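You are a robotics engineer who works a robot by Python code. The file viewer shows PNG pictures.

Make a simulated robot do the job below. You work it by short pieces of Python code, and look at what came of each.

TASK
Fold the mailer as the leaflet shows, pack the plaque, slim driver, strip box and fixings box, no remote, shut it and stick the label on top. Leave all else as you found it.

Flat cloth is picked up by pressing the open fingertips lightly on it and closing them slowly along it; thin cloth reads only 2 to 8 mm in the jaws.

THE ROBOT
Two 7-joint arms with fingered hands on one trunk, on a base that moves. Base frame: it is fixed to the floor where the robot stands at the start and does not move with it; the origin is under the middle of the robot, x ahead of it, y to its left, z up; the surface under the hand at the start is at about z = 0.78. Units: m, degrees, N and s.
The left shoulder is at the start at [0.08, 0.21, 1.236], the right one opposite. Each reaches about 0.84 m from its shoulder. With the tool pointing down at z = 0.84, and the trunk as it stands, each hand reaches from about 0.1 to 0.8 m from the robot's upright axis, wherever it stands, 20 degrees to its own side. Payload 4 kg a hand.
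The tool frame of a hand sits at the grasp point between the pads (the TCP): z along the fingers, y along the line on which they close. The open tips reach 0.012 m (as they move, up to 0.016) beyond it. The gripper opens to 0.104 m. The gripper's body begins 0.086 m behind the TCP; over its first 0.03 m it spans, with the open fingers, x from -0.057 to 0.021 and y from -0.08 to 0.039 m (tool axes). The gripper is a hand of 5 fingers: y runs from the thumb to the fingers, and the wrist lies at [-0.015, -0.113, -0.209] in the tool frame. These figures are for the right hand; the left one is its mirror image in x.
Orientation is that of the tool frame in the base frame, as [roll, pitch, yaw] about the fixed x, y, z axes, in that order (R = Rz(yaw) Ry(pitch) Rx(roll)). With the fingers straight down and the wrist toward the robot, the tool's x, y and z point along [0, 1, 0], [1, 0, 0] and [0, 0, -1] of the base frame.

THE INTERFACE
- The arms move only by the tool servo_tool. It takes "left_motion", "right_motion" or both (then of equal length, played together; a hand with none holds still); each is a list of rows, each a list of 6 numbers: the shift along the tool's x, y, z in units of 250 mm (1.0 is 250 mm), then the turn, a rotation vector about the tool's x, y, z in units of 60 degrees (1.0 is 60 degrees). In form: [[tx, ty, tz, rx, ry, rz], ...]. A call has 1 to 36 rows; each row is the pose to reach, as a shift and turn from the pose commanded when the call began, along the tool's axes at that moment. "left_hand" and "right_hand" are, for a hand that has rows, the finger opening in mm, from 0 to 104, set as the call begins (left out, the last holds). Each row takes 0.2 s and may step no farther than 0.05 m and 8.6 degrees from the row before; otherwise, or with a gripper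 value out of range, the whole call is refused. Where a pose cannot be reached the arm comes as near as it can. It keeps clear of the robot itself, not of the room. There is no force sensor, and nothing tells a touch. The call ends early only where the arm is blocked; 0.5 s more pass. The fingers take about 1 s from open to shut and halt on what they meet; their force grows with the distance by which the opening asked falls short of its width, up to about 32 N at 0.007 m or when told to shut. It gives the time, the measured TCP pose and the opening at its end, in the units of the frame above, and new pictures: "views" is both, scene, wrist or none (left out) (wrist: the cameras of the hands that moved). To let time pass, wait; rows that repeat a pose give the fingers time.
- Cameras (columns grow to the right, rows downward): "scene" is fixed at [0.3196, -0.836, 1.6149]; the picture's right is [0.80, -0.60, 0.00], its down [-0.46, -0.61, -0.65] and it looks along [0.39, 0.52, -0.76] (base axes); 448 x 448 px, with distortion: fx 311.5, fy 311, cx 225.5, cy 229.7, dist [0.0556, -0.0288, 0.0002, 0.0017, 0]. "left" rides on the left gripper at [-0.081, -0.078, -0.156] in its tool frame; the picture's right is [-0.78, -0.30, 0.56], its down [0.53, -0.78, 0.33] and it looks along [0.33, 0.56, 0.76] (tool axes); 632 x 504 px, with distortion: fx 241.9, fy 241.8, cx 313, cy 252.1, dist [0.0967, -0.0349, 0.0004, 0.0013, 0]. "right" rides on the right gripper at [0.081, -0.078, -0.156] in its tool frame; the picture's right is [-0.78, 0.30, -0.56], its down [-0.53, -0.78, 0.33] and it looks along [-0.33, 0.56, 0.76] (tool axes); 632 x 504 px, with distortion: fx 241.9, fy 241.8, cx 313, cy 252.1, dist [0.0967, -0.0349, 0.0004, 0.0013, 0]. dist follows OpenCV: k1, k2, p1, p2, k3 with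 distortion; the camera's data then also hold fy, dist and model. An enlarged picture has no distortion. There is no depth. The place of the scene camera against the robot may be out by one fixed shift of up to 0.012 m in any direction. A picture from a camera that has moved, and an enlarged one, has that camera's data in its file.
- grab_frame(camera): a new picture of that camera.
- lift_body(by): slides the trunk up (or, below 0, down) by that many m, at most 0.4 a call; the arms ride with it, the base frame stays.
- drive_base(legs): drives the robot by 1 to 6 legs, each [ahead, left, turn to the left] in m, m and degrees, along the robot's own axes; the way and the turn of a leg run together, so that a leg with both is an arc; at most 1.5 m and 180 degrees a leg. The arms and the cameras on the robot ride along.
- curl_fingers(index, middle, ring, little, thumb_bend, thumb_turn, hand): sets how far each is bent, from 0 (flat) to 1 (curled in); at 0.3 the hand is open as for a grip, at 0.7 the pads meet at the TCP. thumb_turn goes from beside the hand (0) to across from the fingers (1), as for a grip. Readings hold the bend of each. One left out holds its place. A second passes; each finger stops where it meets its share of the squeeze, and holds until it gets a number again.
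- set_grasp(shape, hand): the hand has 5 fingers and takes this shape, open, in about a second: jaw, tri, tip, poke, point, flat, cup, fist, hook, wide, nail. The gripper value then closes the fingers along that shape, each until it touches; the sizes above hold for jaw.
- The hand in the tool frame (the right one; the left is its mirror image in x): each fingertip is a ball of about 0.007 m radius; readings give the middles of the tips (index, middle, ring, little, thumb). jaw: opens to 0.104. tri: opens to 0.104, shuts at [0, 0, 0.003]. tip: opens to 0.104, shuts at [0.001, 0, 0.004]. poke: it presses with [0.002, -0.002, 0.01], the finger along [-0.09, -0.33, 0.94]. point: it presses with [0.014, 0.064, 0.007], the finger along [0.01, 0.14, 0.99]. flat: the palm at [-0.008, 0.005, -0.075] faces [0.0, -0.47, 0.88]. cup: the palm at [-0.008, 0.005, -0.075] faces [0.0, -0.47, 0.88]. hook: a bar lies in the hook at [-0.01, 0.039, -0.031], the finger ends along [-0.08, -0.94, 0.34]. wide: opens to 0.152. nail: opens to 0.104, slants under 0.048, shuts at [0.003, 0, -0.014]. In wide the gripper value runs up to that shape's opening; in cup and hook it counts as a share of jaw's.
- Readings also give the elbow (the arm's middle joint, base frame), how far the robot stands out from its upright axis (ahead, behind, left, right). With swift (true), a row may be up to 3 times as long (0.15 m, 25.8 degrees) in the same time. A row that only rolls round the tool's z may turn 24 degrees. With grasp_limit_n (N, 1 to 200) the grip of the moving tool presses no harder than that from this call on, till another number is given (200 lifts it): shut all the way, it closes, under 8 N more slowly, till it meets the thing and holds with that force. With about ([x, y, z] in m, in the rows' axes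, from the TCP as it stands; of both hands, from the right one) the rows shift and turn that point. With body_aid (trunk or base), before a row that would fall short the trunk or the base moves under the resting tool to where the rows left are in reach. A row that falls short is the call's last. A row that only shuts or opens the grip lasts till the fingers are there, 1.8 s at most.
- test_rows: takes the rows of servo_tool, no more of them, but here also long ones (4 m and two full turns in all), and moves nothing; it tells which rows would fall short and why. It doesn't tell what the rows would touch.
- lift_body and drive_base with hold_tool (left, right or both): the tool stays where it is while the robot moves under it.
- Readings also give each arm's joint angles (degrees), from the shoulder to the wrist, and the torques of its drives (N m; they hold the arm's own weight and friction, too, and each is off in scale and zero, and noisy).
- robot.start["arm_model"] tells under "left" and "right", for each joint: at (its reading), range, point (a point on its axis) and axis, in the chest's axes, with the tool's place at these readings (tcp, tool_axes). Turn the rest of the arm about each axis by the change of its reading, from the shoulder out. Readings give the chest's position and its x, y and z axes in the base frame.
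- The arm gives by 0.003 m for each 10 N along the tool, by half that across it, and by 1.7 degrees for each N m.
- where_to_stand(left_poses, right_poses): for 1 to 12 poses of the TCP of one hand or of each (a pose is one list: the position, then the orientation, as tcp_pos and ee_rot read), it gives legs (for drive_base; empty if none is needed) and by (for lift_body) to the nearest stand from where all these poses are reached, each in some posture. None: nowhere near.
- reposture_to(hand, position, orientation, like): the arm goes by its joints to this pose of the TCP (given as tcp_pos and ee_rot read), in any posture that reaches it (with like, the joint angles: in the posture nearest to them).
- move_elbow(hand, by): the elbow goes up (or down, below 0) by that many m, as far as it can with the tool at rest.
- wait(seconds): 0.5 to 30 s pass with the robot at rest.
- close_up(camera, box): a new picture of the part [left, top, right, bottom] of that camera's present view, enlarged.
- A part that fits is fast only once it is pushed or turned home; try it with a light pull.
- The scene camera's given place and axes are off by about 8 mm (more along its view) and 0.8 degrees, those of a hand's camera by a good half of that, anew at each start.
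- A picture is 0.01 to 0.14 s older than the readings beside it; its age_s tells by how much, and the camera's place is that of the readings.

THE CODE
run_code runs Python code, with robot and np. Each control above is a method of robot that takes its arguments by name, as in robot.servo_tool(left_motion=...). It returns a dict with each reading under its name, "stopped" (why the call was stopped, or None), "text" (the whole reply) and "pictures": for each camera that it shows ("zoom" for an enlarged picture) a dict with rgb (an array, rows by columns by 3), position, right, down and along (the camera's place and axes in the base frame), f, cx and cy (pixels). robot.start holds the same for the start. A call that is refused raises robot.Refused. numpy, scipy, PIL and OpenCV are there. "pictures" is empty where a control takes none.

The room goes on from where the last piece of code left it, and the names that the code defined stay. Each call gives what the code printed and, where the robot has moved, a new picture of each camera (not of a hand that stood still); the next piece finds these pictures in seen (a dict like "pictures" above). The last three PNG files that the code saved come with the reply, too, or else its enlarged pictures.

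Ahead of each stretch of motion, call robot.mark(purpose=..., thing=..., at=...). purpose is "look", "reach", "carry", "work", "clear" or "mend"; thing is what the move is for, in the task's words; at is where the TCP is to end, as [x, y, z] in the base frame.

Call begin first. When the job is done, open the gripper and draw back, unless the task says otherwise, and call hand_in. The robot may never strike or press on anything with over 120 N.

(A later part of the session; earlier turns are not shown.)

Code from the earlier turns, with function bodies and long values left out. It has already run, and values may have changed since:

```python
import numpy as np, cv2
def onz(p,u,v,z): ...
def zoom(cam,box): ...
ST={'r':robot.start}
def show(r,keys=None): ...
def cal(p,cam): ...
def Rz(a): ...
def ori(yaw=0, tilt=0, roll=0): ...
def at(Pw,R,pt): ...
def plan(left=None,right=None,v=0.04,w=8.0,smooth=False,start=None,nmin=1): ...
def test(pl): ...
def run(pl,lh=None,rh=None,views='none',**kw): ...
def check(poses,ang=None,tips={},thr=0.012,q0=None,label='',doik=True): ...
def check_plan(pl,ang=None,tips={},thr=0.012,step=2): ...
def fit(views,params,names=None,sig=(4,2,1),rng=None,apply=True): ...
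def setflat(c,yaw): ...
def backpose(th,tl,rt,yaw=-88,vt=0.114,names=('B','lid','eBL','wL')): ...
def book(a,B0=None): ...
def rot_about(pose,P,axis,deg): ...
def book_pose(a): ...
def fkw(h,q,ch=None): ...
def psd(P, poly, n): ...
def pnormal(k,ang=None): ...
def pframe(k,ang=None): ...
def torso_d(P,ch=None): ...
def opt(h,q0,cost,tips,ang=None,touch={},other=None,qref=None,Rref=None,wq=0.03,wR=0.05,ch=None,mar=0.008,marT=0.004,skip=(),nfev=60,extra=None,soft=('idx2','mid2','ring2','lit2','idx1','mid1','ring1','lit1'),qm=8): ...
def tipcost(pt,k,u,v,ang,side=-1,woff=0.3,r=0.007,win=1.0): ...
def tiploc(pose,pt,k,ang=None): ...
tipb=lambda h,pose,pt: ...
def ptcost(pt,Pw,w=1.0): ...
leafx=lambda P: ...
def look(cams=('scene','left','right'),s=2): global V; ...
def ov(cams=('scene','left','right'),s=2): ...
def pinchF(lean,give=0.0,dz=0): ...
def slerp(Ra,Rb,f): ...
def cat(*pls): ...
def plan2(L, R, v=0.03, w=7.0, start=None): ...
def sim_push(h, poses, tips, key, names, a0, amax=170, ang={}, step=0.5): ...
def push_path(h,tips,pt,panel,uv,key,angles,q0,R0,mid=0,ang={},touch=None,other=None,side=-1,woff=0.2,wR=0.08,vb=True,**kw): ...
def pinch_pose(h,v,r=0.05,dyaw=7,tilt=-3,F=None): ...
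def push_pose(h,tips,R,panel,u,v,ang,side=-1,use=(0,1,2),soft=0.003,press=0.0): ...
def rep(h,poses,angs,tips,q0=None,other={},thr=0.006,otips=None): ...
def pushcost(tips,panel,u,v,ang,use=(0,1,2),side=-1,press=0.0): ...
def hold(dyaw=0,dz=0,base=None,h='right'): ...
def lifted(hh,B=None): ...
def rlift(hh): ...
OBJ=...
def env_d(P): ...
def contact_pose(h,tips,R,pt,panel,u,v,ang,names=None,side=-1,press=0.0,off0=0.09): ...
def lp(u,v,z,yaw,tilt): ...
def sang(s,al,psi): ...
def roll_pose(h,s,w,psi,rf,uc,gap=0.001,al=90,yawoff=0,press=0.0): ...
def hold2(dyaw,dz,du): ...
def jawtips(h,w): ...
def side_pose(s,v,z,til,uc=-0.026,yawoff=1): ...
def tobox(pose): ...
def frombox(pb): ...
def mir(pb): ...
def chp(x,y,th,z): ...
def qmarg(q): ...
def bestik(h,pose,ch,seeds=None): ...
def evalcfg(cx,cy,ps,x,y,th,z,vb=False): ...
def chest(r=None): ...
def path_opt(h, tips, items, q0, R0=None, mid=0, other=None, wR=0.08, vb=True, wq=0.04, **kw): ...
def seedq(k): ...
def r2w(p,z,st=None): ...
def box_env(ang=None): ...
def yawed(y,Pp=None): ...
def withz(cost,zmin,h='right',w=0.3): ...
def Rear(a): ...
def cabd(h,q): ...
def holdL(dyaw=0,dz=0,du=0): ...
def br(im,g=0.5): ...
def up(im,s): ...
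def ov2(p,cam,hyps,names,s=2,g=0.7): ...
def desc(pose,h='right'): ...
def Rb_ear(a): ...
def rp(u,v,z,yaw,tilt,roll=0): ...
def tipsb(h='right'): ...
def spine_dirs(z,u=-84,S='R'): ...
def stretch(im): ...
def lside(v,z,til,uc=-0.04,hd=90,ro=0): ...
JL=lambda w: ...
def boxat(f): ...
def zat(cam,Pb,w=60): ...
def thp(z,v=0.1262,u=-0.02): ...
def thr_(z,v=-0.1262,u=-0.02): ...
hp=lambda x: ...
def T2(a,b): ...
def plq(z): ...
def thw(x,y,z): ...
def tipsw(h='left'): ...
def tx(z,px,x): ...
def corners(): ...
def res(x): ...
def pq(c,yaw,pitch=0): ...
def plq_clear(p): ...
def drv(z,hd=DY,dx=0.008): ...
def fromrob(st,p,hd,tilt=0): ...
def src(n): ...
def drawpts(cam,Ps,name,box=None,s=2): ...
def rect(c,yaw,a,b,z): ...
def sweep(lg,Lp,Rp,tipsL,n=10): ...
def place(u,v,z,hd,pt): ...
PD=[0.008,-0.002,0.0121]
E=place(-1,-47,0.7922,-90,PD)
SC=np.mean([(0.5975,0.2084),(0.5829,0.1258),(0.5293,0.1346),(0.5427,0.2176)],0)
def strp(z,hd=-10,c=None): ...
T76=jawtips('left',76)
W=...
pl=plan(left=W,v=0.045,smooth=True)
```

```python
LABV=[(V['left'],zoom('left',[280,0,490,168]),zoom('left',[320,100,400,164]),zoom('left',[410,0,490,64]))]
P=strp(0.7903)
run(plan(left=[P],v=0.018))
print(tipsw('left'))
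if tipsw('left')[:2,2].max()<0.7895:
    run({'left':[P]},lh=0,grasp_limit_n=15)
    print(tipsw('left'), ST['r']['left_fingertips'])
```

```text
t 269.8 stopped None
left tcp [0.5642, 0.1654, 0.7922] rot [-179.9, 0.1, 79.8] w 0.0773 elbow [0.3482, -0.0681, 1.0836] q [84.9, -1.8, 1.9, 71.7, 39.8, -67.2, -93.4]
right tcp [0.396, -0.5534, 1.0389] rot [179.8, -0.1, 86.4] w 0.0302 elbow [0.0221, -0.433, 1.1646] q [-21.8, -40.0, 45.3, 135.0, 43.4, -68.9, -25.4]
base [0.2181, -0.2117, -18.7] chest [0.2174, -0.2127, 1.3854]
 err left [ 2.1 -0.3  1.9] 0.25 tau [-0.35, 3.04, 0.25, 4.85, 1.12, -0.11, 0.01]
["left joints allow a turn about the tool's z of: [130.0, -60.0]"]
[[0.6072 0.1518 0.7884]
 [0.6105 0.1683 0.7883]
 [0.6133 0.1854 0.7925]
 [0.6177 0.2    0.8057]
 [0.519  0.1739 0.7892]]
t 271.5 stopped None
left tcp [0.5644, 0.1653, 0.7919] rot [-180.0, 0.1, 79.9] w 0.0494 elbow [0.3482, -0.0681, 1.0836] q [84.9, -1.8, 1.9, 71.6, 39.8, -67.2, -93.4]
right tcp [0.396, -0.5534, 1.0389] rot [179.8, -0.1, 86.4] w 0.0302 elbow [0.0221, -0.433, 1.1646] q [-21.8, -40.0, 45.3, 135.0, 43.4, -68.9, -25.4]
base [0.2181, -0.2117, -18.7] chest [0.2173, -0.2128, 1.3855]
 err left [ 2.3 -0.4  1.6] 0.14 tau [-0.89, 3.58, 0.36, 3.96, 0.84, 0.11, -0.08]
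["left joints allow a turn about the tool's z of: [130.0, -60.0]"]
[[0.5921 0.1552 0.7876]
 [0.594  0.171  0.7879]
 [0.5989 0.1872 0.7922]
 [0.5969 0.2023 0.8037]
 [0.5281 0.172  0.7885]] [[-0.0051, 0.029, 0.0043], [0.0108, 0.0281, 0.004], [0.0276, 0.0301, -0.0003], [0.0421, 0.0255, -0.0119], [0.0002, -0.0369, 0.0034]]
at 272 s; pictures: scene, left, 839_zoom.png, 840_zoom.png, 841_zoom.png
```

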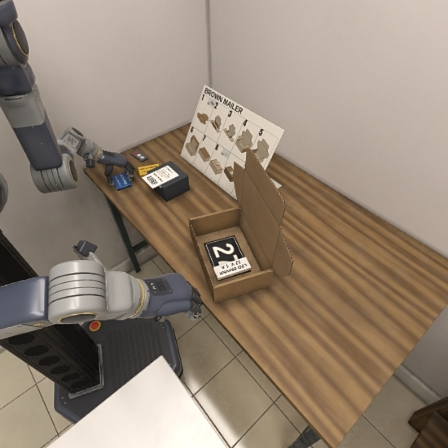

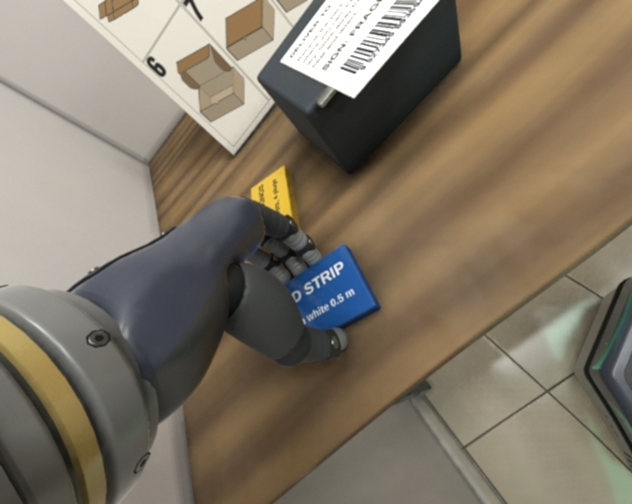

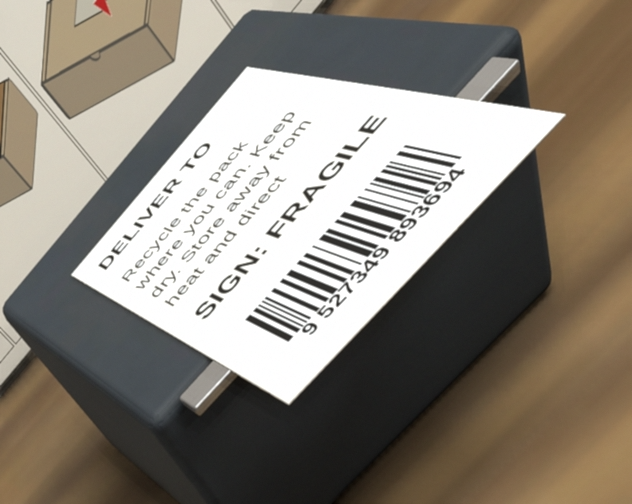

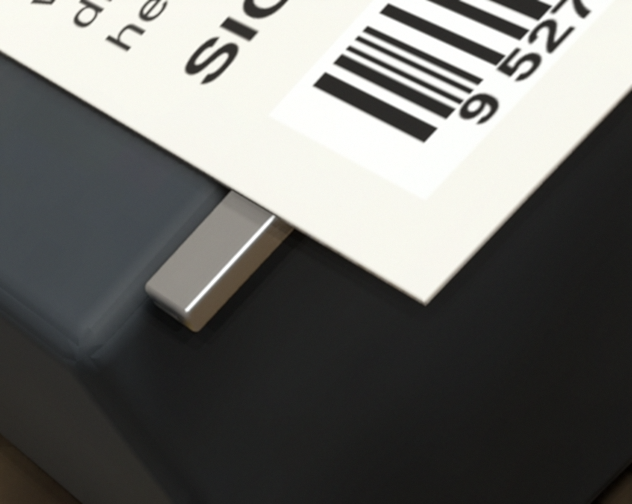

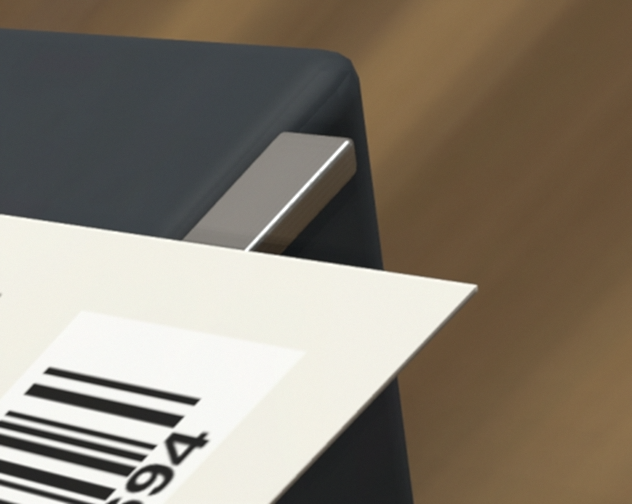

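```python
PS=[0.006,-0.004,0.0109]
E=place(-1,60,0.7925,-90,PS)
robot.mark(purpose='carry',thing='strip box',at=[float(x) for x in E[0]])
run(plan(left=[strp(0.798)+(0.008,),strp(0.83)+(0.018,)]))
TS=np.array(ST['r']['left_fingertips']);print(TS)
W=[(np.array([0.553,0.11,0.895]),ori(-18,0,0)),(np.array([0.595,-0.10,0.93]),ori(-55,0,0)),place(-10,85,0.912,-82,PS),place(-3,60,0.865,-90,PS)+(0.03,),place(-1,60,0.812,-90,PS)+(0.025,)]
pl=plan(left=W,v=0.04,smooth=True)
Q=check_plan(cat(pl,{'left':[E]}),tips={'left':TS},thr=0.025,step=2)
check({'left':E},tips={'left':jawtips('left',68)},thr=0.025,q0=Q)
test(cat(pl,{'left':[E]}))
```

```text
t 272.6 stopped None
left tcp [0.5629, 0.1662, 0.8304] rot [-179.9, 0.0, 79.8] w 0.0468 elbow [0.3431, -0.0741, 1.0863] q [84.4, -3.6, 2.5, 80.9, 38.1, -73.1, -88.5]
right tcp [0.396, -0.5535, 1.0389] rot [179.8, -0.1, 86.4] w 0.0302 elbow [0.0221, -0.433, 1.1646] q [-21.8, -40.0, 45.3, 135.0, 43.4, -68.9, -25.4]
base [0.2181, -0.2117, -18.7] chest [0.2173, -0.2128, 1.3854]
 err left [0.8 0.5 0.4] 0.22 tau [-0.25, 3.9, 0.49, 4.64, 1.21, -0.08, -0.01]
["left joints allow a turn about the tool's z of: [130.0, -70.0]"]
[[-0.0055  0.0289  0.0043]
 [ 0.0116  0.0278  0.0047]
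 [ 0.028   0.0278 -0.0002]
 [ 0.0415  0.0244 -0.0115]
 [ 0.0002 -0.0369  0.0034]]
0 l q[84, -8, 2, 90, 37, -79, -87] el[0.33, -0.09, 1.09]; r q[-22, -40, 46, 135, 44, -69, -25] el[0.02, -0.44, 1.16]; LR arm-cam 296
2 l q[82, -14, -1, 103, 37, -86, -87] el[0.32, -0.12, 1.1]; r q[-22, -40, 46, 135, 44, -69, -25] el[0.02, -0.44, 1.16]; LR arm-cam 266
4 l q[77, -20, -8, 109, 34, -88, -87] el[0.29, -0.14, 1.11]; r q[-22, -40, 46, 135, 44, -69, -25] el[0.02, -0.44, 1.16]; LR arm-cam 246
6 l q[70, -22, -20, 111, 29, -86, -83] el[0.27, -0.14, 1.11]; r q[-22, -40, 46, 135, 44, -69, -25] el[0.02, -0.44, 1.16]; LR arm-arm 249
8 l q[64, -16, -34, 107, 27, -84, -77] el[0.28, -0.1, 1.1]; r q[-22, -40, 46, 135, 44, -69, -25] el[0.02, -0.44, 1.16]; LR arm-arm 284
10 l q[58, 3, -54, 94, 36, -79, -64] el[0.35, -0.02, 1.09]; r q[-22, -40, 46, 135, 44, -69, -25] el[0.02, -0.44, 1.16]; LR arm-arm 327
12 l q[40, 26, -61, 78, 54, -71, -61] el[0.46, 0.02, 1.11]; r q[-22, -40, 46, 135, 44, -69, -25] el[0.02, -0.44, 1.16]; LR idx0-idx0 320
14 l q[26, 34, -61, 63, 64, -67, -71] el[0.51, 0.0, 1.13]; r q[-22, -40, 46, 135, 44, -69, -25] el[0.02, -0.44, 1.16]; LR idx0-idx1 300
16 l q[19, 35, -59, 49, 70, -61, -82] el[0.52, -0.02, 1.13]; l.th1-sL 22; l.th1-iL 22; r q[-22, -40, 46, 135, 44, -69, -25] el[0.02, -0.44, 1.16]; LR palm-idx1 312
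18 l q[12, 36, -56, 36, 76, -56, -91] el[0.53, -0.04, 1.14]; l.mid2-table 11; l.mid2-base 9; l.th0-eFL 19; l.th0-eBL 23; l.th0-oL 22; l.th0-sL 22; l.th0-iL 17; l.wristj-wL 25; r q[-22, -40, 46, 135, 44, -69, -25] el[0.02, -0.44, 1.16]; LR palm-idx1 330
 l q[12, 36, -56, 36, 76, -56, -91] el[0.53, -0.04, 1.14]; l.mid2-table 11; l.mid2-base 10; l.th0-eFL 16; l.th0-eBL 21; l.th0-oL 19; l.th0-sL 19; l.th0-iL 15; l.wristj-wL 25
every row is in reach
left fingertips at the last pose, as now bent (base frame): [[0.666, -0.352, 0.799], [0.681, -0.357, 0.799], [0.698, -0.362, 0.803], [0.712, -0.363, 0.815], [0.691, -0.292, 0.8]]
at 273 s; pictures: scene, left
```

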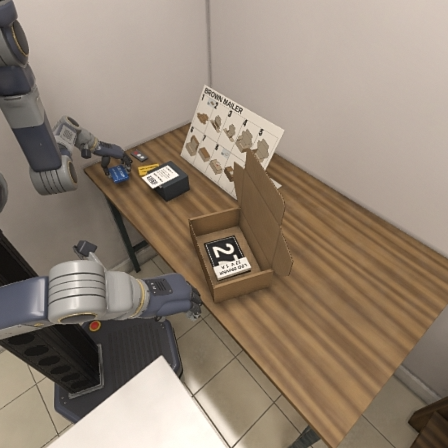

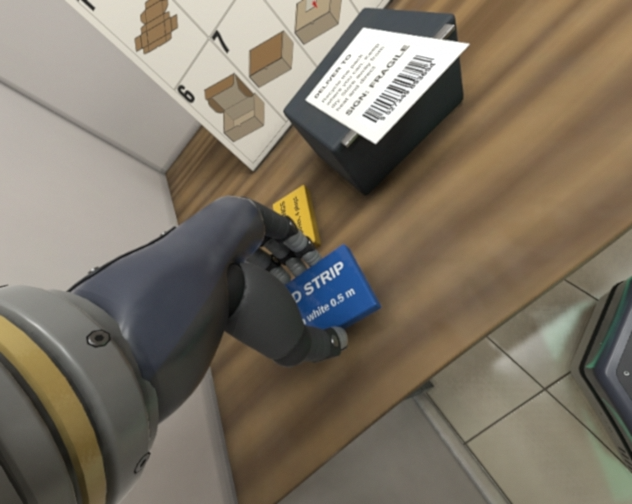

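```python
run(pl)
print(tipsb('left').round(1))
look();ov(['left'])
```

```text
t 277.0 stopped None
left tcp [0.6812, -0.327, 0.8221] rot [180.0, 0.0, -18.3] w 0.0452 elbow [0.5186, -0.0338, 1.1316] q [15.0, 33.9, -53.5, 43.1, 69.5, -59.3, -87.1]
right tcp [0.3964, -0.554, 1.0386] rot [179.8, -0.1, 86.4] w 0.0302 elbow [0.0205, -0.4343, 1.1643] q [-21.6, -40.2, 45.1, 135.0, 43.5, -68.6, -25.5]
base [0.2181, -0.2117, -18.7] chest [0.2182, -0.2147, 1.386]
 err left [ 2.5  0.8 -0.8] 0.08 tau [-0.47, 9.3, 1.91, 3.99, 1.01, -0.02, 0.01]
["left joints allow a turn about the tool's z of: [30.0, -180.0]"]
[[-11.3  29.2  35.6]
 [  6.6  29.8  34.9]
 [ 23.   29.7  39.8]
 [ 36.5  33.1  51.1]
 [ -4.7  94.5  36.2]]
at 277 s; pictures: scene, left, l.png
```

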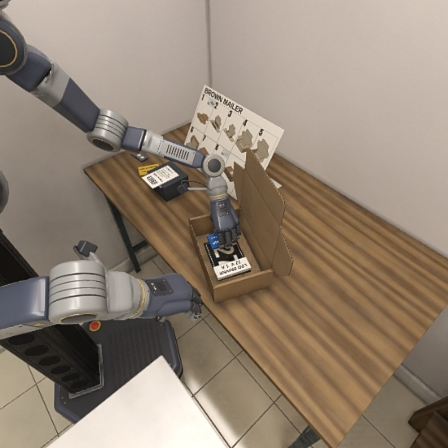

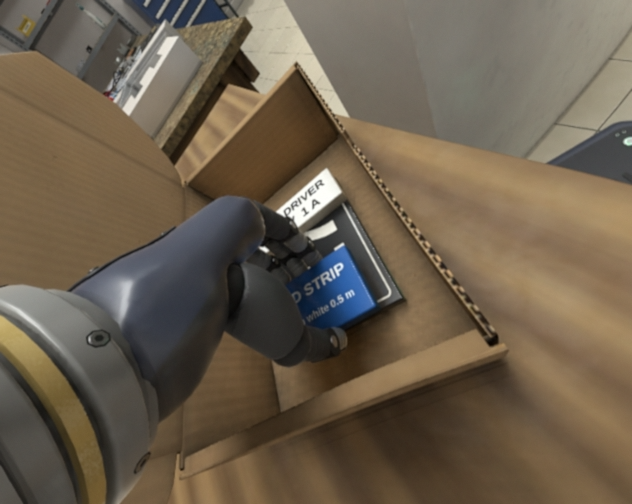

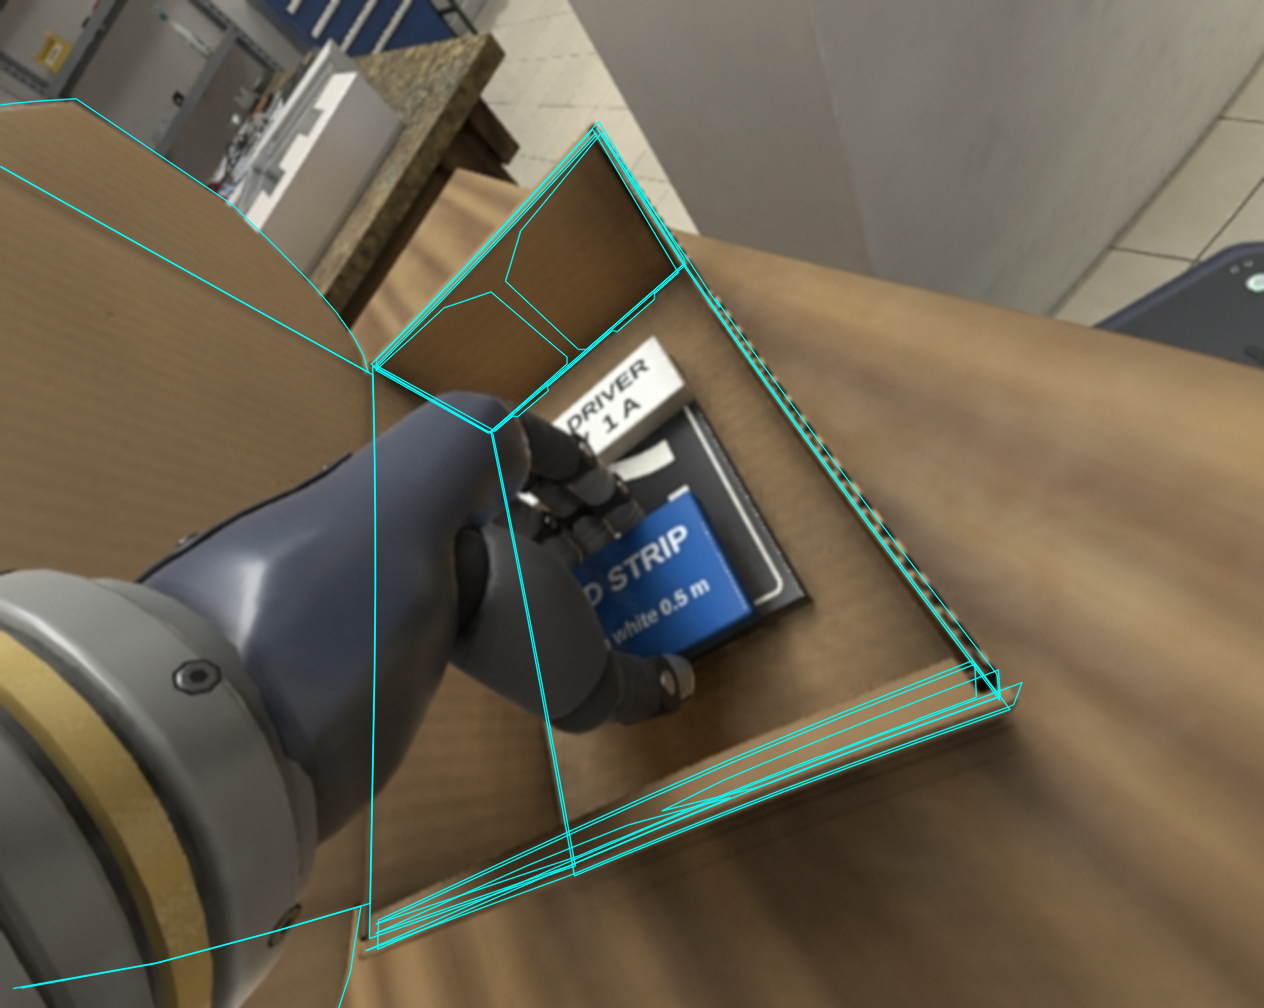

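```python
E=place(-1,59,0.7932,-90,PS)
run(plan(left=[E],v=0.009))
robot.mark(purpose='clear',thing='strip box',at=[float(x) for x in place(-5,58,0.90,-88,PS)[0]])
run({'left':[E]},lh=70)
print(tipsb('left').round(1))
FC=np.mean([(0.7309,0.1744),(0.7138,0.1267),(0.6333,0.153),(0.6515,0.2026)],0);print(FC)
def fixp(z,hd=-19,c=None): 
    c=FC if c is None else c
    return at([c[0],c[1],z],ori(hd,0,0),[0.004,0,0])
T104=jawtips('left',104)
OBJ.pop('strip',None);OBJ.pop('driver',None)
W=[place(-3,57,0.865,-90,PS)+(0.03,),place(-10,85,0.912,-82,PS),(np.array([0.66,-0.06,0.925]),ori(-50,0,0)),(np.array([0.675,0.125,0.905]),ori(-24,0,0)),fixp(0.83)+(0.03,)]
pl=plan(left=W,v=0.045,smooth=True)
Q=check_plan(cat(pl,{'left':[fixp(0.7925)]}),tips={'left':T104},thr=0.025,step=1)
test(cat(pl,{'left':[fixp(0.7925)]}))
```

```text
t 278.0 stopped None
left tcp [0.6805, -0.3284, 0.8052] rot [179.9, 0.0, -18.3] w 0.0452 elbow [0.5194, -0.0412, 1.1315] q [12.0, 34.4, -51.9, 37.6, 71.9, -57.1, -91.0]
right tcp [0.3964, -0.554, 1.0387] rot [179.8, -0.1, 86.4] w 0.0302 elbow [0.0205, -0.4343, 1.1643] q [-21.6, -40.2, 45.1, 135.0, 43.5, -68.6, -25.5]
base [0.2181, -0.2117, -18.7] chest [0.218, -0.2148, 1.3861]
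 err left [2.1 0.4 1.1] 0.13 tau [-0.57, 8.77, 1.48, 3.05, 0.66, 0.15, -0.08]
["left joints allow a turn about the tool's z of: [30.0, -170.0]"]
t 279.5 stopped None
left tcp [0.6793, -0.3273, 0.8042] rot [179.9, -0.1, -18.3] w 0.0721 elbow [0.5171, -0.0443, 1.1311] q [12.1, 34.3, -51.9, 37.6, 71.9, -57.0, -91.1]
right tcp [0.3964, -0.5539, 1.0387] rot [179.8, -0.1, 86.4] w 0.0302 elbow [0.0205, -0.4343, 1.1643] q [-21.6, -40.2, 45.1, 135.0, 43.5, -68.6, -25.5]
base [0.2181, -0.2117, -18.7] chest [0.218, -0.2146, 1.386]
 err left [0.9 1.5 0.1] 0.16 tau [-0.43, 9.52, 1.42, 3.13, 0.88, -0.01, 0.02]
["left joints allow a turn about the tool's z of: [30.0, -170.0]"]
[[-12.7  12.6  17.5]
 [  4.4  11.1  19. ]
 [ 21.1  15.4  21.2]
 [ 34.3  11.4  34.7]
 [ -6.9  99.6  18.3]]
[0.6824 0.1642]
0 l q[15, 34, -54, 45, 69, -60, -86] el[0.52, -0.03, 1.13]; l.th1-eFL 9; l.th1-eBL 14; l.th1-oL 12; l.th1-sL 14; l.th1-iL 7; r q[-22, -40, 45, 135, 43, -69, -25] el[0.02, -0.44, 1.16]; LR palm-idx1 316
1 l q[19, 33, -55, 52, 66, -64, -80] el[0.51, -0.02, 1.13]; l.th1-eFL 10; l.th1-eBL 15; l.th1-oL 12; l.th1-sL 9; l.th1-iL 8; r q[-22, -40, 45, 135, 43, -69, -25] el[0.02, -0.44, 1.16]; LR palm-idx1 305
2 l q[24, 32, -56, 62, 62, -68, -73] el[0.51, -0.01, 1.13]; l.th1-oL 19; l.th1-sL 17; l.th1-iL 17; r q[-22, -40, 45, 135, 43, -69, -25] el[0.02, -0.44, 1.16]; LR mid0-idx1 296
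3 l q[32, 29, -57, 73, 57, -72, -66] el[0.48, 0.01, 1.12]; r q[-22, -40, 45, 135, 43, -69, -25] el[0.02, -0.44, 1.16]; LR mid0-idx1 308
4 l q[41, 23, -57, 79, 51, -73, -63] el[0.45, 0.01, 1.11]; r q[-22, -40, 45, 135, 43, -69, -25] el[0.02, -0.44, 1.16]; LR mid0-idx1 330
5 l q[50, 16, -57, 85, 46, -75, -62] el[0.41, 0.01, 1.09]; r q[-22, -40, 45, 135, 43, -69, -25] el[0.02, -0.44, 1.16]; LR arm-arm 338
6 l q[59, 9, -56, 90, 40, -77, -64] el[0.37, -0.01, 1.09]; r q[-22, -40, 45, 135, 43, -69, -25] el[0.02, -0.44, 1.16]; LR arm-arm 332
7 l q[68, 2, -52, 94, 35, -80, -67] el[0.34, -0.03, 1.09]; r q[-22, -40, 45, 135, 43, -69, -25] el[0.02, -0.44, 1.16]; LR arm-arm 325
8 l q[73, -3, -47, 97, 32, -82, -71] el[0.33, -0.06, 1.09]; r q[-22, -40, 45, 135, 43, -69, -25] el[0.02, -0.44, 1.16]; LR arm-arm 319
9 l q[78, -6, -42, 99, 31, -83, -73] el[0.32, -0.07, 1.09]; r q[-22, -40, 45, 135, 43, -69, -25] el[0.02, -0.44, 1.16]; LR arm-arm 313
10 l q[81, -6, -38, 99, 32, -83, -73] el[0.33, -0.08, 1.09]; r q[-22, -40, 45, 135, 43, -69, -25] el[0.02, -0.44, 1.16]; LR arm-cam 312
11 l q[84, -3, -34, 97, 34, -84, -74] el[0.33, -0.06, 1.09]; r q[-22, -40, 45, 135, 43, -69, -25] el[0.02, -0.44, 1.16]; LR arm-arm 318
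12 l q[86, 1, -31, 93, 36, -83, -74] el[0.35, -0.05, 1.09]; r q[-22, -40, 45, 135, 43, -69, -25] el[0.02, -0.44, 1.16]; LR arm-arm 323
13 l q[88, 5, -29, 88, 38, -81, -72] el[0.35, -0.03, 1.09]; r q[-22, -40, 45, 135, 43, -69, -25] el[0.02, -0.44, 1.16]; LR arm-arm 327
14 l q[88, 7, -27, 85, 38, -78, -70] el[0.36, -0.02, 1.09]; r q[-22, -40, 45, 135, 43, -69, -25] el[0.02, -0.44, 1.16]; LR arm-arm 329
15 l q[89, 9, -27, 80, 39, -75, -72] el[0.36, -0.01, 1.09]; r q[-22, -40, 45, 135, 43, -69, -25] el[0.02, -0.44, 1.16]; LR arm-arm 331
16 l q[88, 11, -26, 73, 40, -70, -74] el[0.36, -0.0, 1.09]; r q[-22, -40, 45, 135, 43, -69, -25] el[0.02, -0.44, 1.16]; LR arm-arm 332
17 l q[88, 12, -26, 66, 42, -64, -77] el[0.37, 0.0, 1.09]; r q[-22, -40, 45, 135, 43, -69, -25] el[0.02, -0.44, 1.16]; LR arm-arm 333
18 l q[86, 14, -27, 56, 46, -57, -82] el[0.37, 0.01, 1.09]; l.mid2-table 0; l.idx2-fix 7; r q[-22, -40, 45, 135, 43, -69, -25] el[0.02, -0.44, 1.16]; LR arm-arm 335
every row is in reach
left fingertips at the last pose, as now bent (base frame): [[0.721, 0.142, 0.788], [0.729, 0.157, 0.789], [0.731, 0.174, 0.792], [0.738, 0.187, 0.805], [0.641, 0.175, 0.79]]
at 280 s; pictures: scene, left
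```

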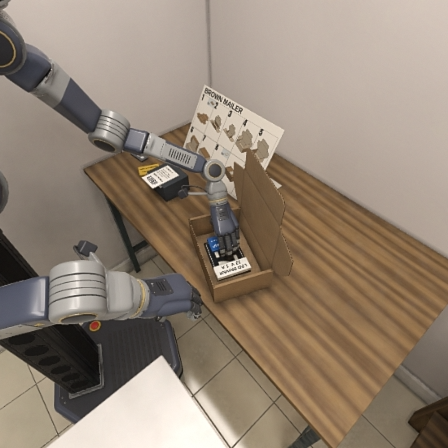

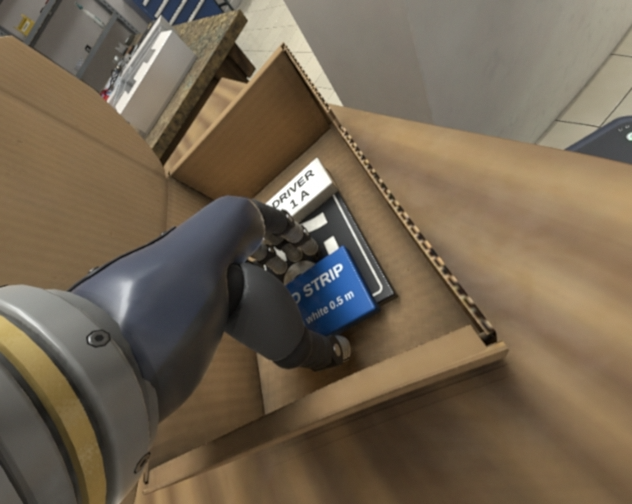

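```python
robot.mark(purpose='reach',thing='fixings box',at=[float(x) for x in fixp(0.7925)[0]])
W[0]=place(-3,52,0.865,-90,PS)+(0.03,)
pl=plan(left=W,v=0.045,smooth=True)
run(pl,lh=104)
print(tipsw('left'))
look()
drawpts('left',[(np.c_[[(0.7309,0.1744),(0.7138,0.1267),(0.6333,0.153),(0.6515,0.2026)],[0.794]*4],(255,0,0))],'l.png')
```

```text
t 284.0 stopped None
left tcp [0.684, 0.1624, 0.8308] rot [-179.9, 0.0, 70.9] w 0.1046 elbow [0.3679, 0.0081, 1.0891] q [88.6, 12.4, -27.6, 65.7, 42.7, -63.6, -76.4]
right tcp [0.3962, -0.5533, 1.0388] rot [179.8, -0.1, 86.4] w 0.0302 elbow [0.0185, -0.4342, 1.1618] q [-21.7, -40.0, 45.2, 135.0, 43.4, -68.8, -25.5]
base [0.2181, -0.2117, -18.7] chest [0.2181, -0.2129, 1.3855]
 err left [2.9 2.  0.8] 0.14 tau [0.02, 5.63, 0.82, 5.22, 0.93, 0.12, -0.01]
["left joints allow a turn about the tool's z of: [100.0, -210.0]"]
[[0.7365 0.1378 0.8276]
 [0.7453 0.1537 0.8265]
 [0.7484 0.1689 0.83  ]
 [0.75   0.1836 0.848 ]
 [0.6284 0.1815 0.8294]]
at 284 s; pictures: scene, left, l.png
```

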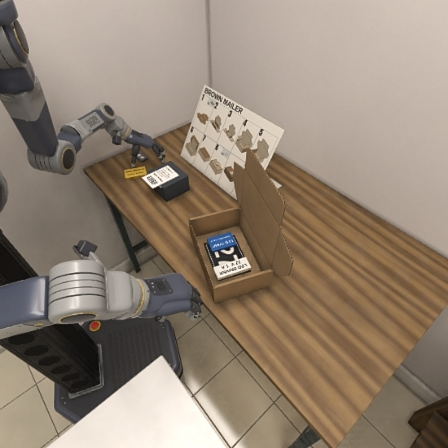

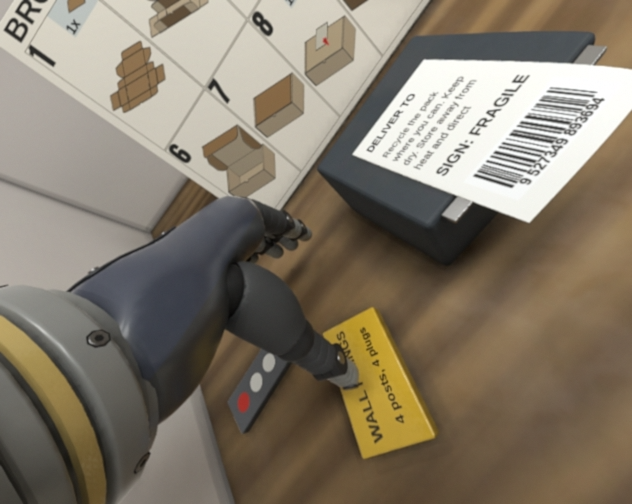

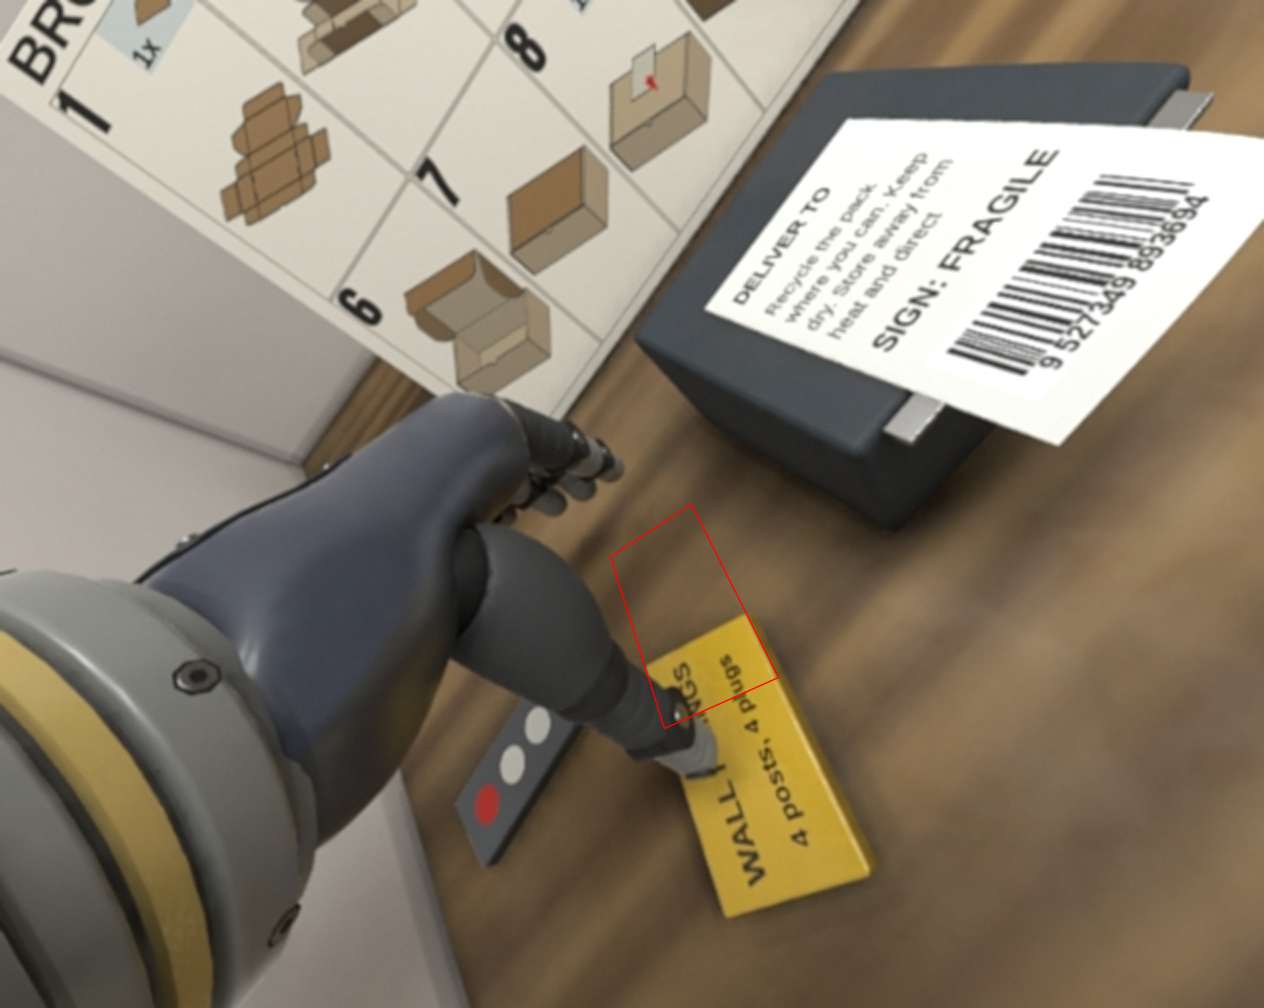

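```python
z1=zoom('scene',[100,135,190,205])
z2=zoom('left',[290,290,470,470])
q=cal(V['left'],'left')
for px in [(746,614),(870,871),(726,916),(646,667)]:
    print(onz(q,(px[0]+.5)/2-.5,(px[1]+.5)/2-.5,0.794).round(4))
for px in [(455,803),(487,864)]:
    print('remote',onz(q,(px[0]+.5)/2-.5,(px[1]+.5)/2-.5,0.79).round(4))
print(ST['r']['text'])
for p_ in pl['left']: print(p_[0].round(3))
```

```text
[0.6582 0.145  0.794 ]
[0.5793 0.1728 0.794 ]
[0.5958 0.2212 0.794 ]
[0.6751 0.1936 0.794 ]
remote [0.7068 0.3217 0.79  ]
remote [0.6722 0.3141 0.79  ]
time: 284.0
left_tcp_pos: [0.684, 0.1624, 0.8308]
left_ee_rot: [-179.9, 0.0, 70.9]
left_grip_width: 0.1046
left_shape: wide
left_bend: [0.31, 0.3, 0.3, 0.33, 0.3, 0.97]
left_fingertips: [[-0.0061, 0.0577, 0.0031], [0.0118, 0.0608, 0.0042], [0.0272, 0.0587, 0.0007], [0.0416, 0.0554, -0.0173], [-0.0002, -0.0588, 0.0015]]
left_joint angles: [88.6, 12.4, -27.6, 65.7, 42.7, -63.6, -76.4]
left_joint torques: [0.02, 5.63, 0.82, 5.22, 0.93, 0.12, -0.01]
left_elbow: [0.3679, 0.0081, 1.0891]
right_tcp_pos: [0.3962, -0.5533, 1.0388]
right_ee_rot: [179.8, -0.1, 86.4]
right_grip_width: 0.0302
right_shape: jaw
right_bend: [0.59, 0.58, 0.58, 0.58, 0.58, 1.0]
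right_fingertips: [[0.0054, 0.0218, 0.0042], [-0.0112, 0.0218, 0.004], [-0.0267, 0.0235, -0.0003], [-0.0417, 0.0253, -0.0117], [-0.001, -0.0234, 0.0026]]
right_joint angles: [-21.7, -40.0, 45.2, 135.0, 43.4, -68.8, -25.5]
right_joint torques: [-0.13, -2.53, 1.34, 4.27, 0.4, 0.95, -0.02]
right_elbow: [0.0185, -0.4342, 1.1618]
left joints allow a turn about the tool's z of: [100.0, -210.0]
trunk travel left (down, up): [-0.761, 0.079]
robot x, y, heading: [0.2181, -0.2117, -18.7]
stands out: [0.399, 0.27, 0.567, 0.357]
chest position: [0.2181, -0.2129, 1.3855]
chest axes: [[0.948, -0.3181, -0.0007], [0.3181, 0.948, -0.0002], [0.0007, 0.0, 1.0]]
[ 0.675 -0.333  0.828]
[ 0.674 -0.335  0.855]
[ 0.675 -0.333  0.886]
[ 0.678 -0.306  0.922]
[ 0.678 -0.278  0.923]
[ 0.675 -0.248  0.924]
[ 0.672 -0.214  0.924]
[ 0.668 -0.179  0.925]
[ 0.664 -0.142  0.925]
[ 0.661 -0.105  0.925]
[ 0.66  -0.068  0.925]
[ 0.661 -0.028  0.924]
[0.664 0.019 0.922]
[0.668 0.065 0.917]
[0.672 0.103 0.911]
[0.675 0.127 0.904]
[0.678 0.143 0.888]
[0.679 0.156 0.861]
[0.681 0.16  0.83 ]
at 284 s; pictures: 862_zoom.png, 863_zoom.png
```

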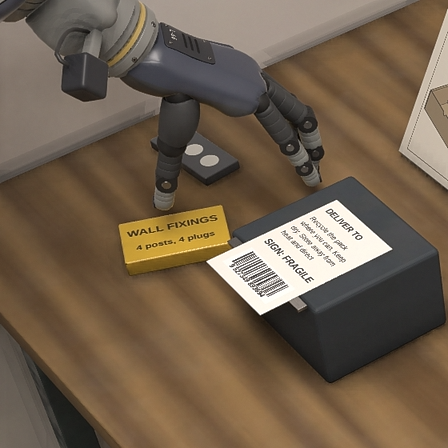

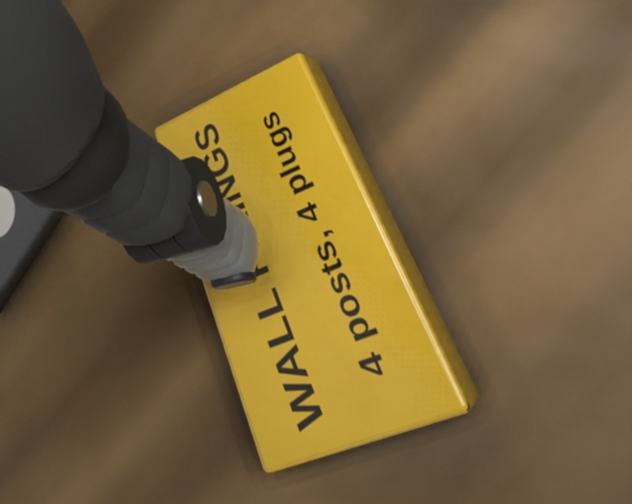

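```python
FC=np.mean([(0.6582,0.145),(0.5793,0.1728),(0.5958,0.2212),(0.6751,0.1936)],0);print(FC)
OBJ['fix']=([FC[0],FC[1],0.787],-19,[0.042,0.026,0.007])
robot.mark(purpose='reach',thing='fixings box',at=[float(x) for x in fixp(0.7925)[0]])
off=np.array([-0.002,-0.001,0])
pl=plan(left=[(fixp(0.822)[0]+off+Rz(-19)@np.array([0.008,0,0]),fixp(0.8)[1]),(fixp(0.812)[0]+off,fixp(0.8)[1],0.015)],v=0.03,smooth=True)
Q=check_plan(cat(pl,{'left':[fixp(0.7925)]}),tips={'left':T104},thr=0.025,step=1)
run(pl)
print(tipsw('left'))
look()
drawpts('left',[(rect(FC,-19,0.042,0.0255,0.794),(255,0,0))],'l.png')
```

```text
[0.6271 0.1831]
0 l q[93, 9, -25, 68, 42, -67, -82] el[0.36, -0.01, 1.09]; l.th1-fix 24; r q[-22, -40, 46, 135, 44, -69, -26] el[0.02, -0.43, 1.16]; LR arm-arm 330
1 l q[95, 8, -23, 68, 41, -69, -86] el[0.36, -0.01, 1.09]; l.th1-fix 21; r q[-22, -40, 46, 135, 44, -69, -26] el[0.02, -0.43, 1.16]; LR arm-arm 329
2 l q[95, 8, -22, 66, 42, -68, -88] el[0.36, -0.01, 1.09]; l.mid2-table 20; l.mid2-fix 14; r q[-22, -40, 46, 135, 44, -69, -26] el[0.02, -0.43, 1.16]; LR arm-arm 329
3 l q[95, 10, -22, 61, 44, -65, -90] el[0.36, -0.01, 1.09]; l.mid2-table 0; l.idx2-fix 7; r q[-22, -40, 46, 135, 44, -69, -26] el[0.02, -0.43, 1.16]; LR arm-arm 331
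t 285.2 stopped None
left tcp [0.6259, 0.1798, 0.8138] rot [-179.9, 0.0, 70.9] w 0.1046 elbow [0.3604, -0.0131, 1.0866] q [91.0, 8.2, -16.4, 66.2, 41.1, -68.9, -88.8]
right tcp [0.3964, -0.553, 1.0389] rot [179.8, -0.1, 86.4] w 0.0302 elbow [0.0185, -0.4342, 1.1618] q [-21.7, -40.1, 45.2, 134.9, 43.4, -68.7, -25.5]
base [0.2181, -0.2117, -18.7] chest [0.2183, -0.2125, 1.3857]
 err left [2.1 1.4 1.8] 0.14 tau [-0.28, 5.75, 0.36, 4.46, 1.07, 0.05, -0.04]
["left joints allow a turn about the tool's z of: [120.0, -220.0]"]
[[0.6784 0.1552 0.8106]
 [0.6872 0.1711 0.8095]
 [0.6903 0.1863 0.813 ]
 [0.6919 0.201  0.831 ]
 [0.5703 0.1989 0.8124]]
at 285 s; pictures: scene, left, l.png
```

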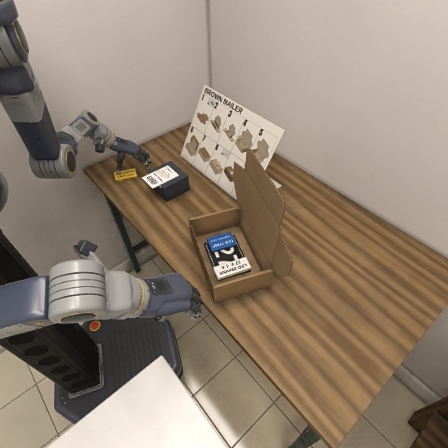

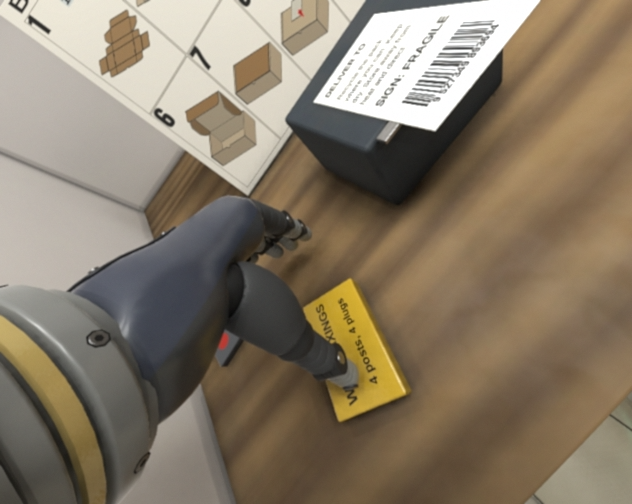

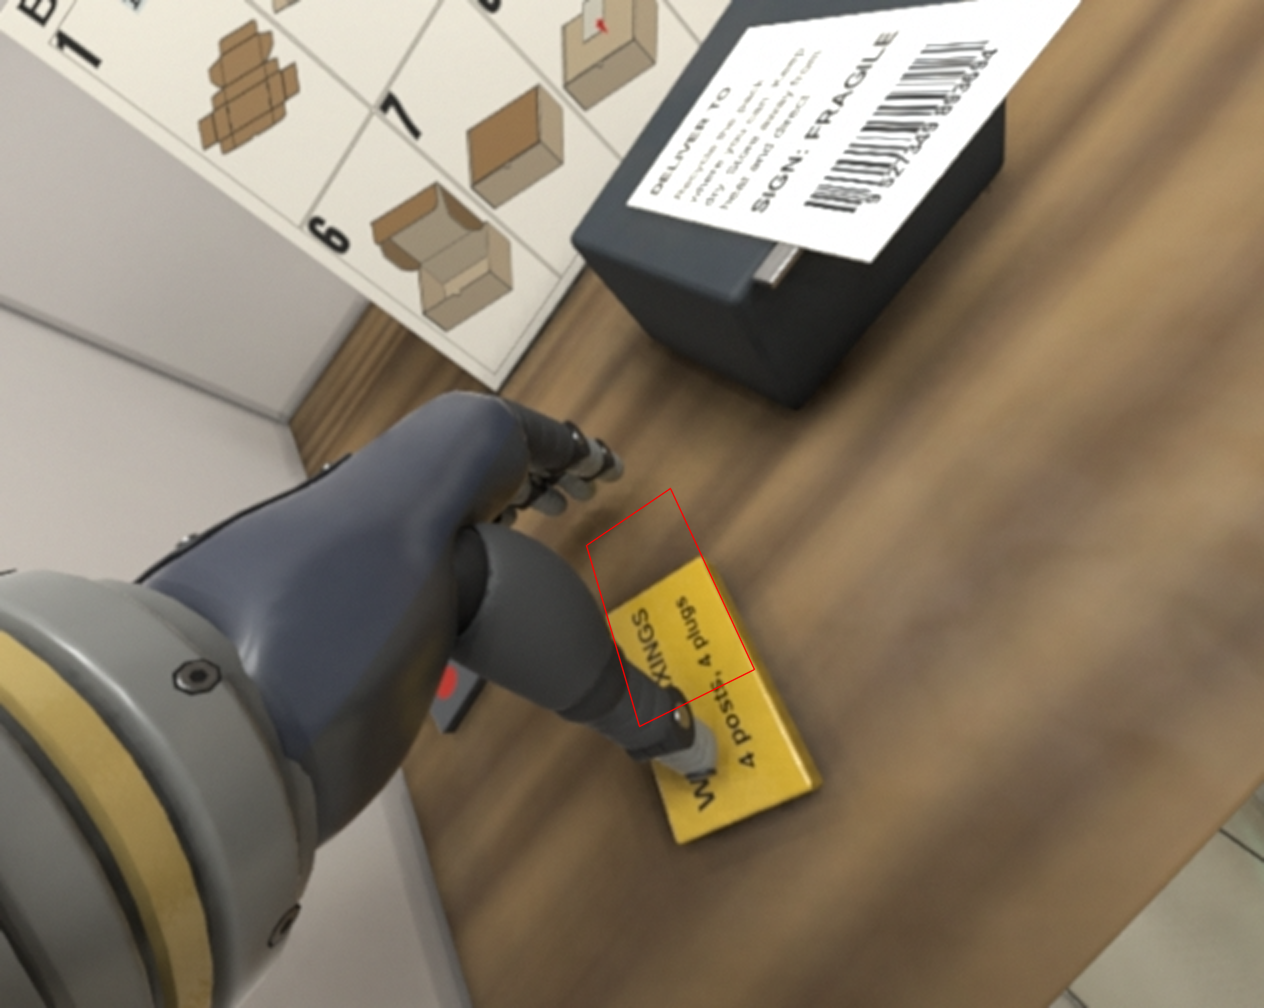

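```python
def yellow(pic):
    hsv=cv2.cvtColor(pic['rgb'],cv2.COLOR_RGB2HSV);m=((hsv[...,0]>18)&(hsv[...,0]<32)&(hsv[...,1]>160)&(hsv[...,2]>140)).astype(np.uint8)
    ys,xs=np.nonzero(m);return xs.mean().round(2),ys.mean().round(2),len(xs)
q=cal(V['left'],'left')
for px in [(700,557),(814,785),(677,842),(607,615)]:
    print(onz(q,(px[0]+.5)/2-.5,(px[1]+.5)/2-.5,0.794).round(4))
z1=zoom('scene',[100,135,175,205]);print(yellow(z1),yellow(V['left']))
r=robot.wait(seconds=1.0);show(r)
look()
z2=zoom('scene',[100,135,175,205]);print(yellow(z2),yellow(V['left']))
```

```text
[0.6238 0.158  0.794 ]
[0.5444 0.1829 0.794 ]
[0.5603 0.2318 0.794 ]
[0.6396 0.2056 0.794 ]
(np.float64(153.42), np.float64(251.35), 4157) (np.float64(356.63), np.float64(348.23), 5234)
t 286.2 stopped None
left tcp [0.6255, 0.1793, 0.814] rot [-179.9, -0.1, 70.9] w 0.1046 elbow [0.3591, -0.0153, 1.0863] q [91.0, 8.1, -16.4, 66.3, 41.0, -68.9, -88.7]
right tcp [0.3962, -0.5532, 1.0389] rot [179.8, -0.1, 86.4] w 0.0302 elbow [0.0185, -0.4342, 1.1618] q [-21.7, -40.1, 45.2, 135.0, 43.4, -68.7, -25.5]
base [0.2181, -0.2117, -18.7] chest [0.2181, -0.2128, 1.3857]
(np.float64(153.56), np.float64(251.39), 4136) (np.float64(355.96), np.float64(347.91), 5074)
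at 286 s; pictures: scene, 869_zoom.png, 874_zoom.png
```

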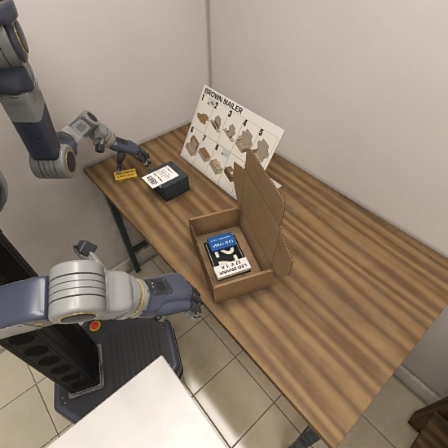

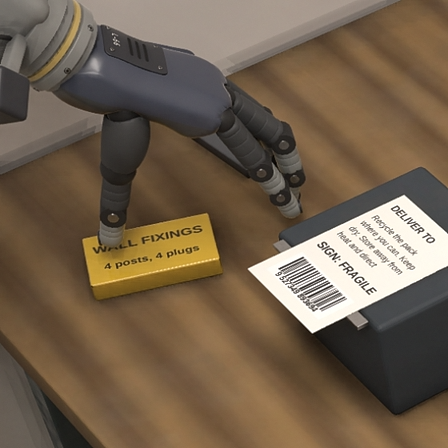

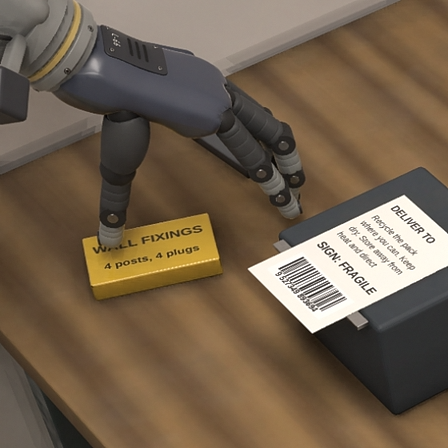

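```python
FC=np.mean([(0.6238,0.158),(0.5444,0.1829),(0.5603,0.2318),(0.6396,0.2056)],0);print(FC)
OBJ['fix']=([FC[0],FC[1],0.787],-17.7,[0.042,0.026,0.007])
robot.mark(purpose='reach',thing='fixings box',at=[float(x) for x in fixp(0.7925,-18)[0]])
pl=plan(left=[(fixp(0.808,-18)[0]+off,fixp(0.8,-18)[1])],v=0.02)
run(pl)
print(tipsw('left'))
look()
drawpts('left',[(rect(FC,-17.7,0.042,0.0255,0.794),(255,0,0))],'l.png')
```

```text
[0.592  0.1946]
t 287.1 stopped None
left tcp [0.5884, 0.1905, 0.8087] rot [-179.7, 0.0, 71.7] w 0.1046 elbow [0.3555, -0.025, 1.0845] q [95.2, 6.6, -12.9, 67.0, 40.1, -72.4, -94.3]
right tcp [0.3963, -0.5532, 1.0389] rot [179.8, -0.1, 86.4] w 0.0302 elbow [0.0185, -0.4342, 1.1618] q [-21.7, -40.1, 45.2, 135.0, 43.4, -68.7, -25.5]
base [0.2181, -0.2117, -18.7] chest [0.2182, -0.2128, 1.3857]
 err left [-0.4  0.7  0.7] 0.42 tau [-0.65, 5.63, 0.57, 4.35, 1.07, -0.09, 0.06]
["left joints allow a turn about the tool's z of: [120.0, -220.0]"]
[[0.6413 0.1666 0.8053]
 [0.6498 0.1826 0.8042]
 [0.6527 0.1979 0.8077]
 [0.6541 0.2126 0.8257]
 [0.5325 0.2088 0.8075]]
at 287 s; pictures: scene, left, l.png
```

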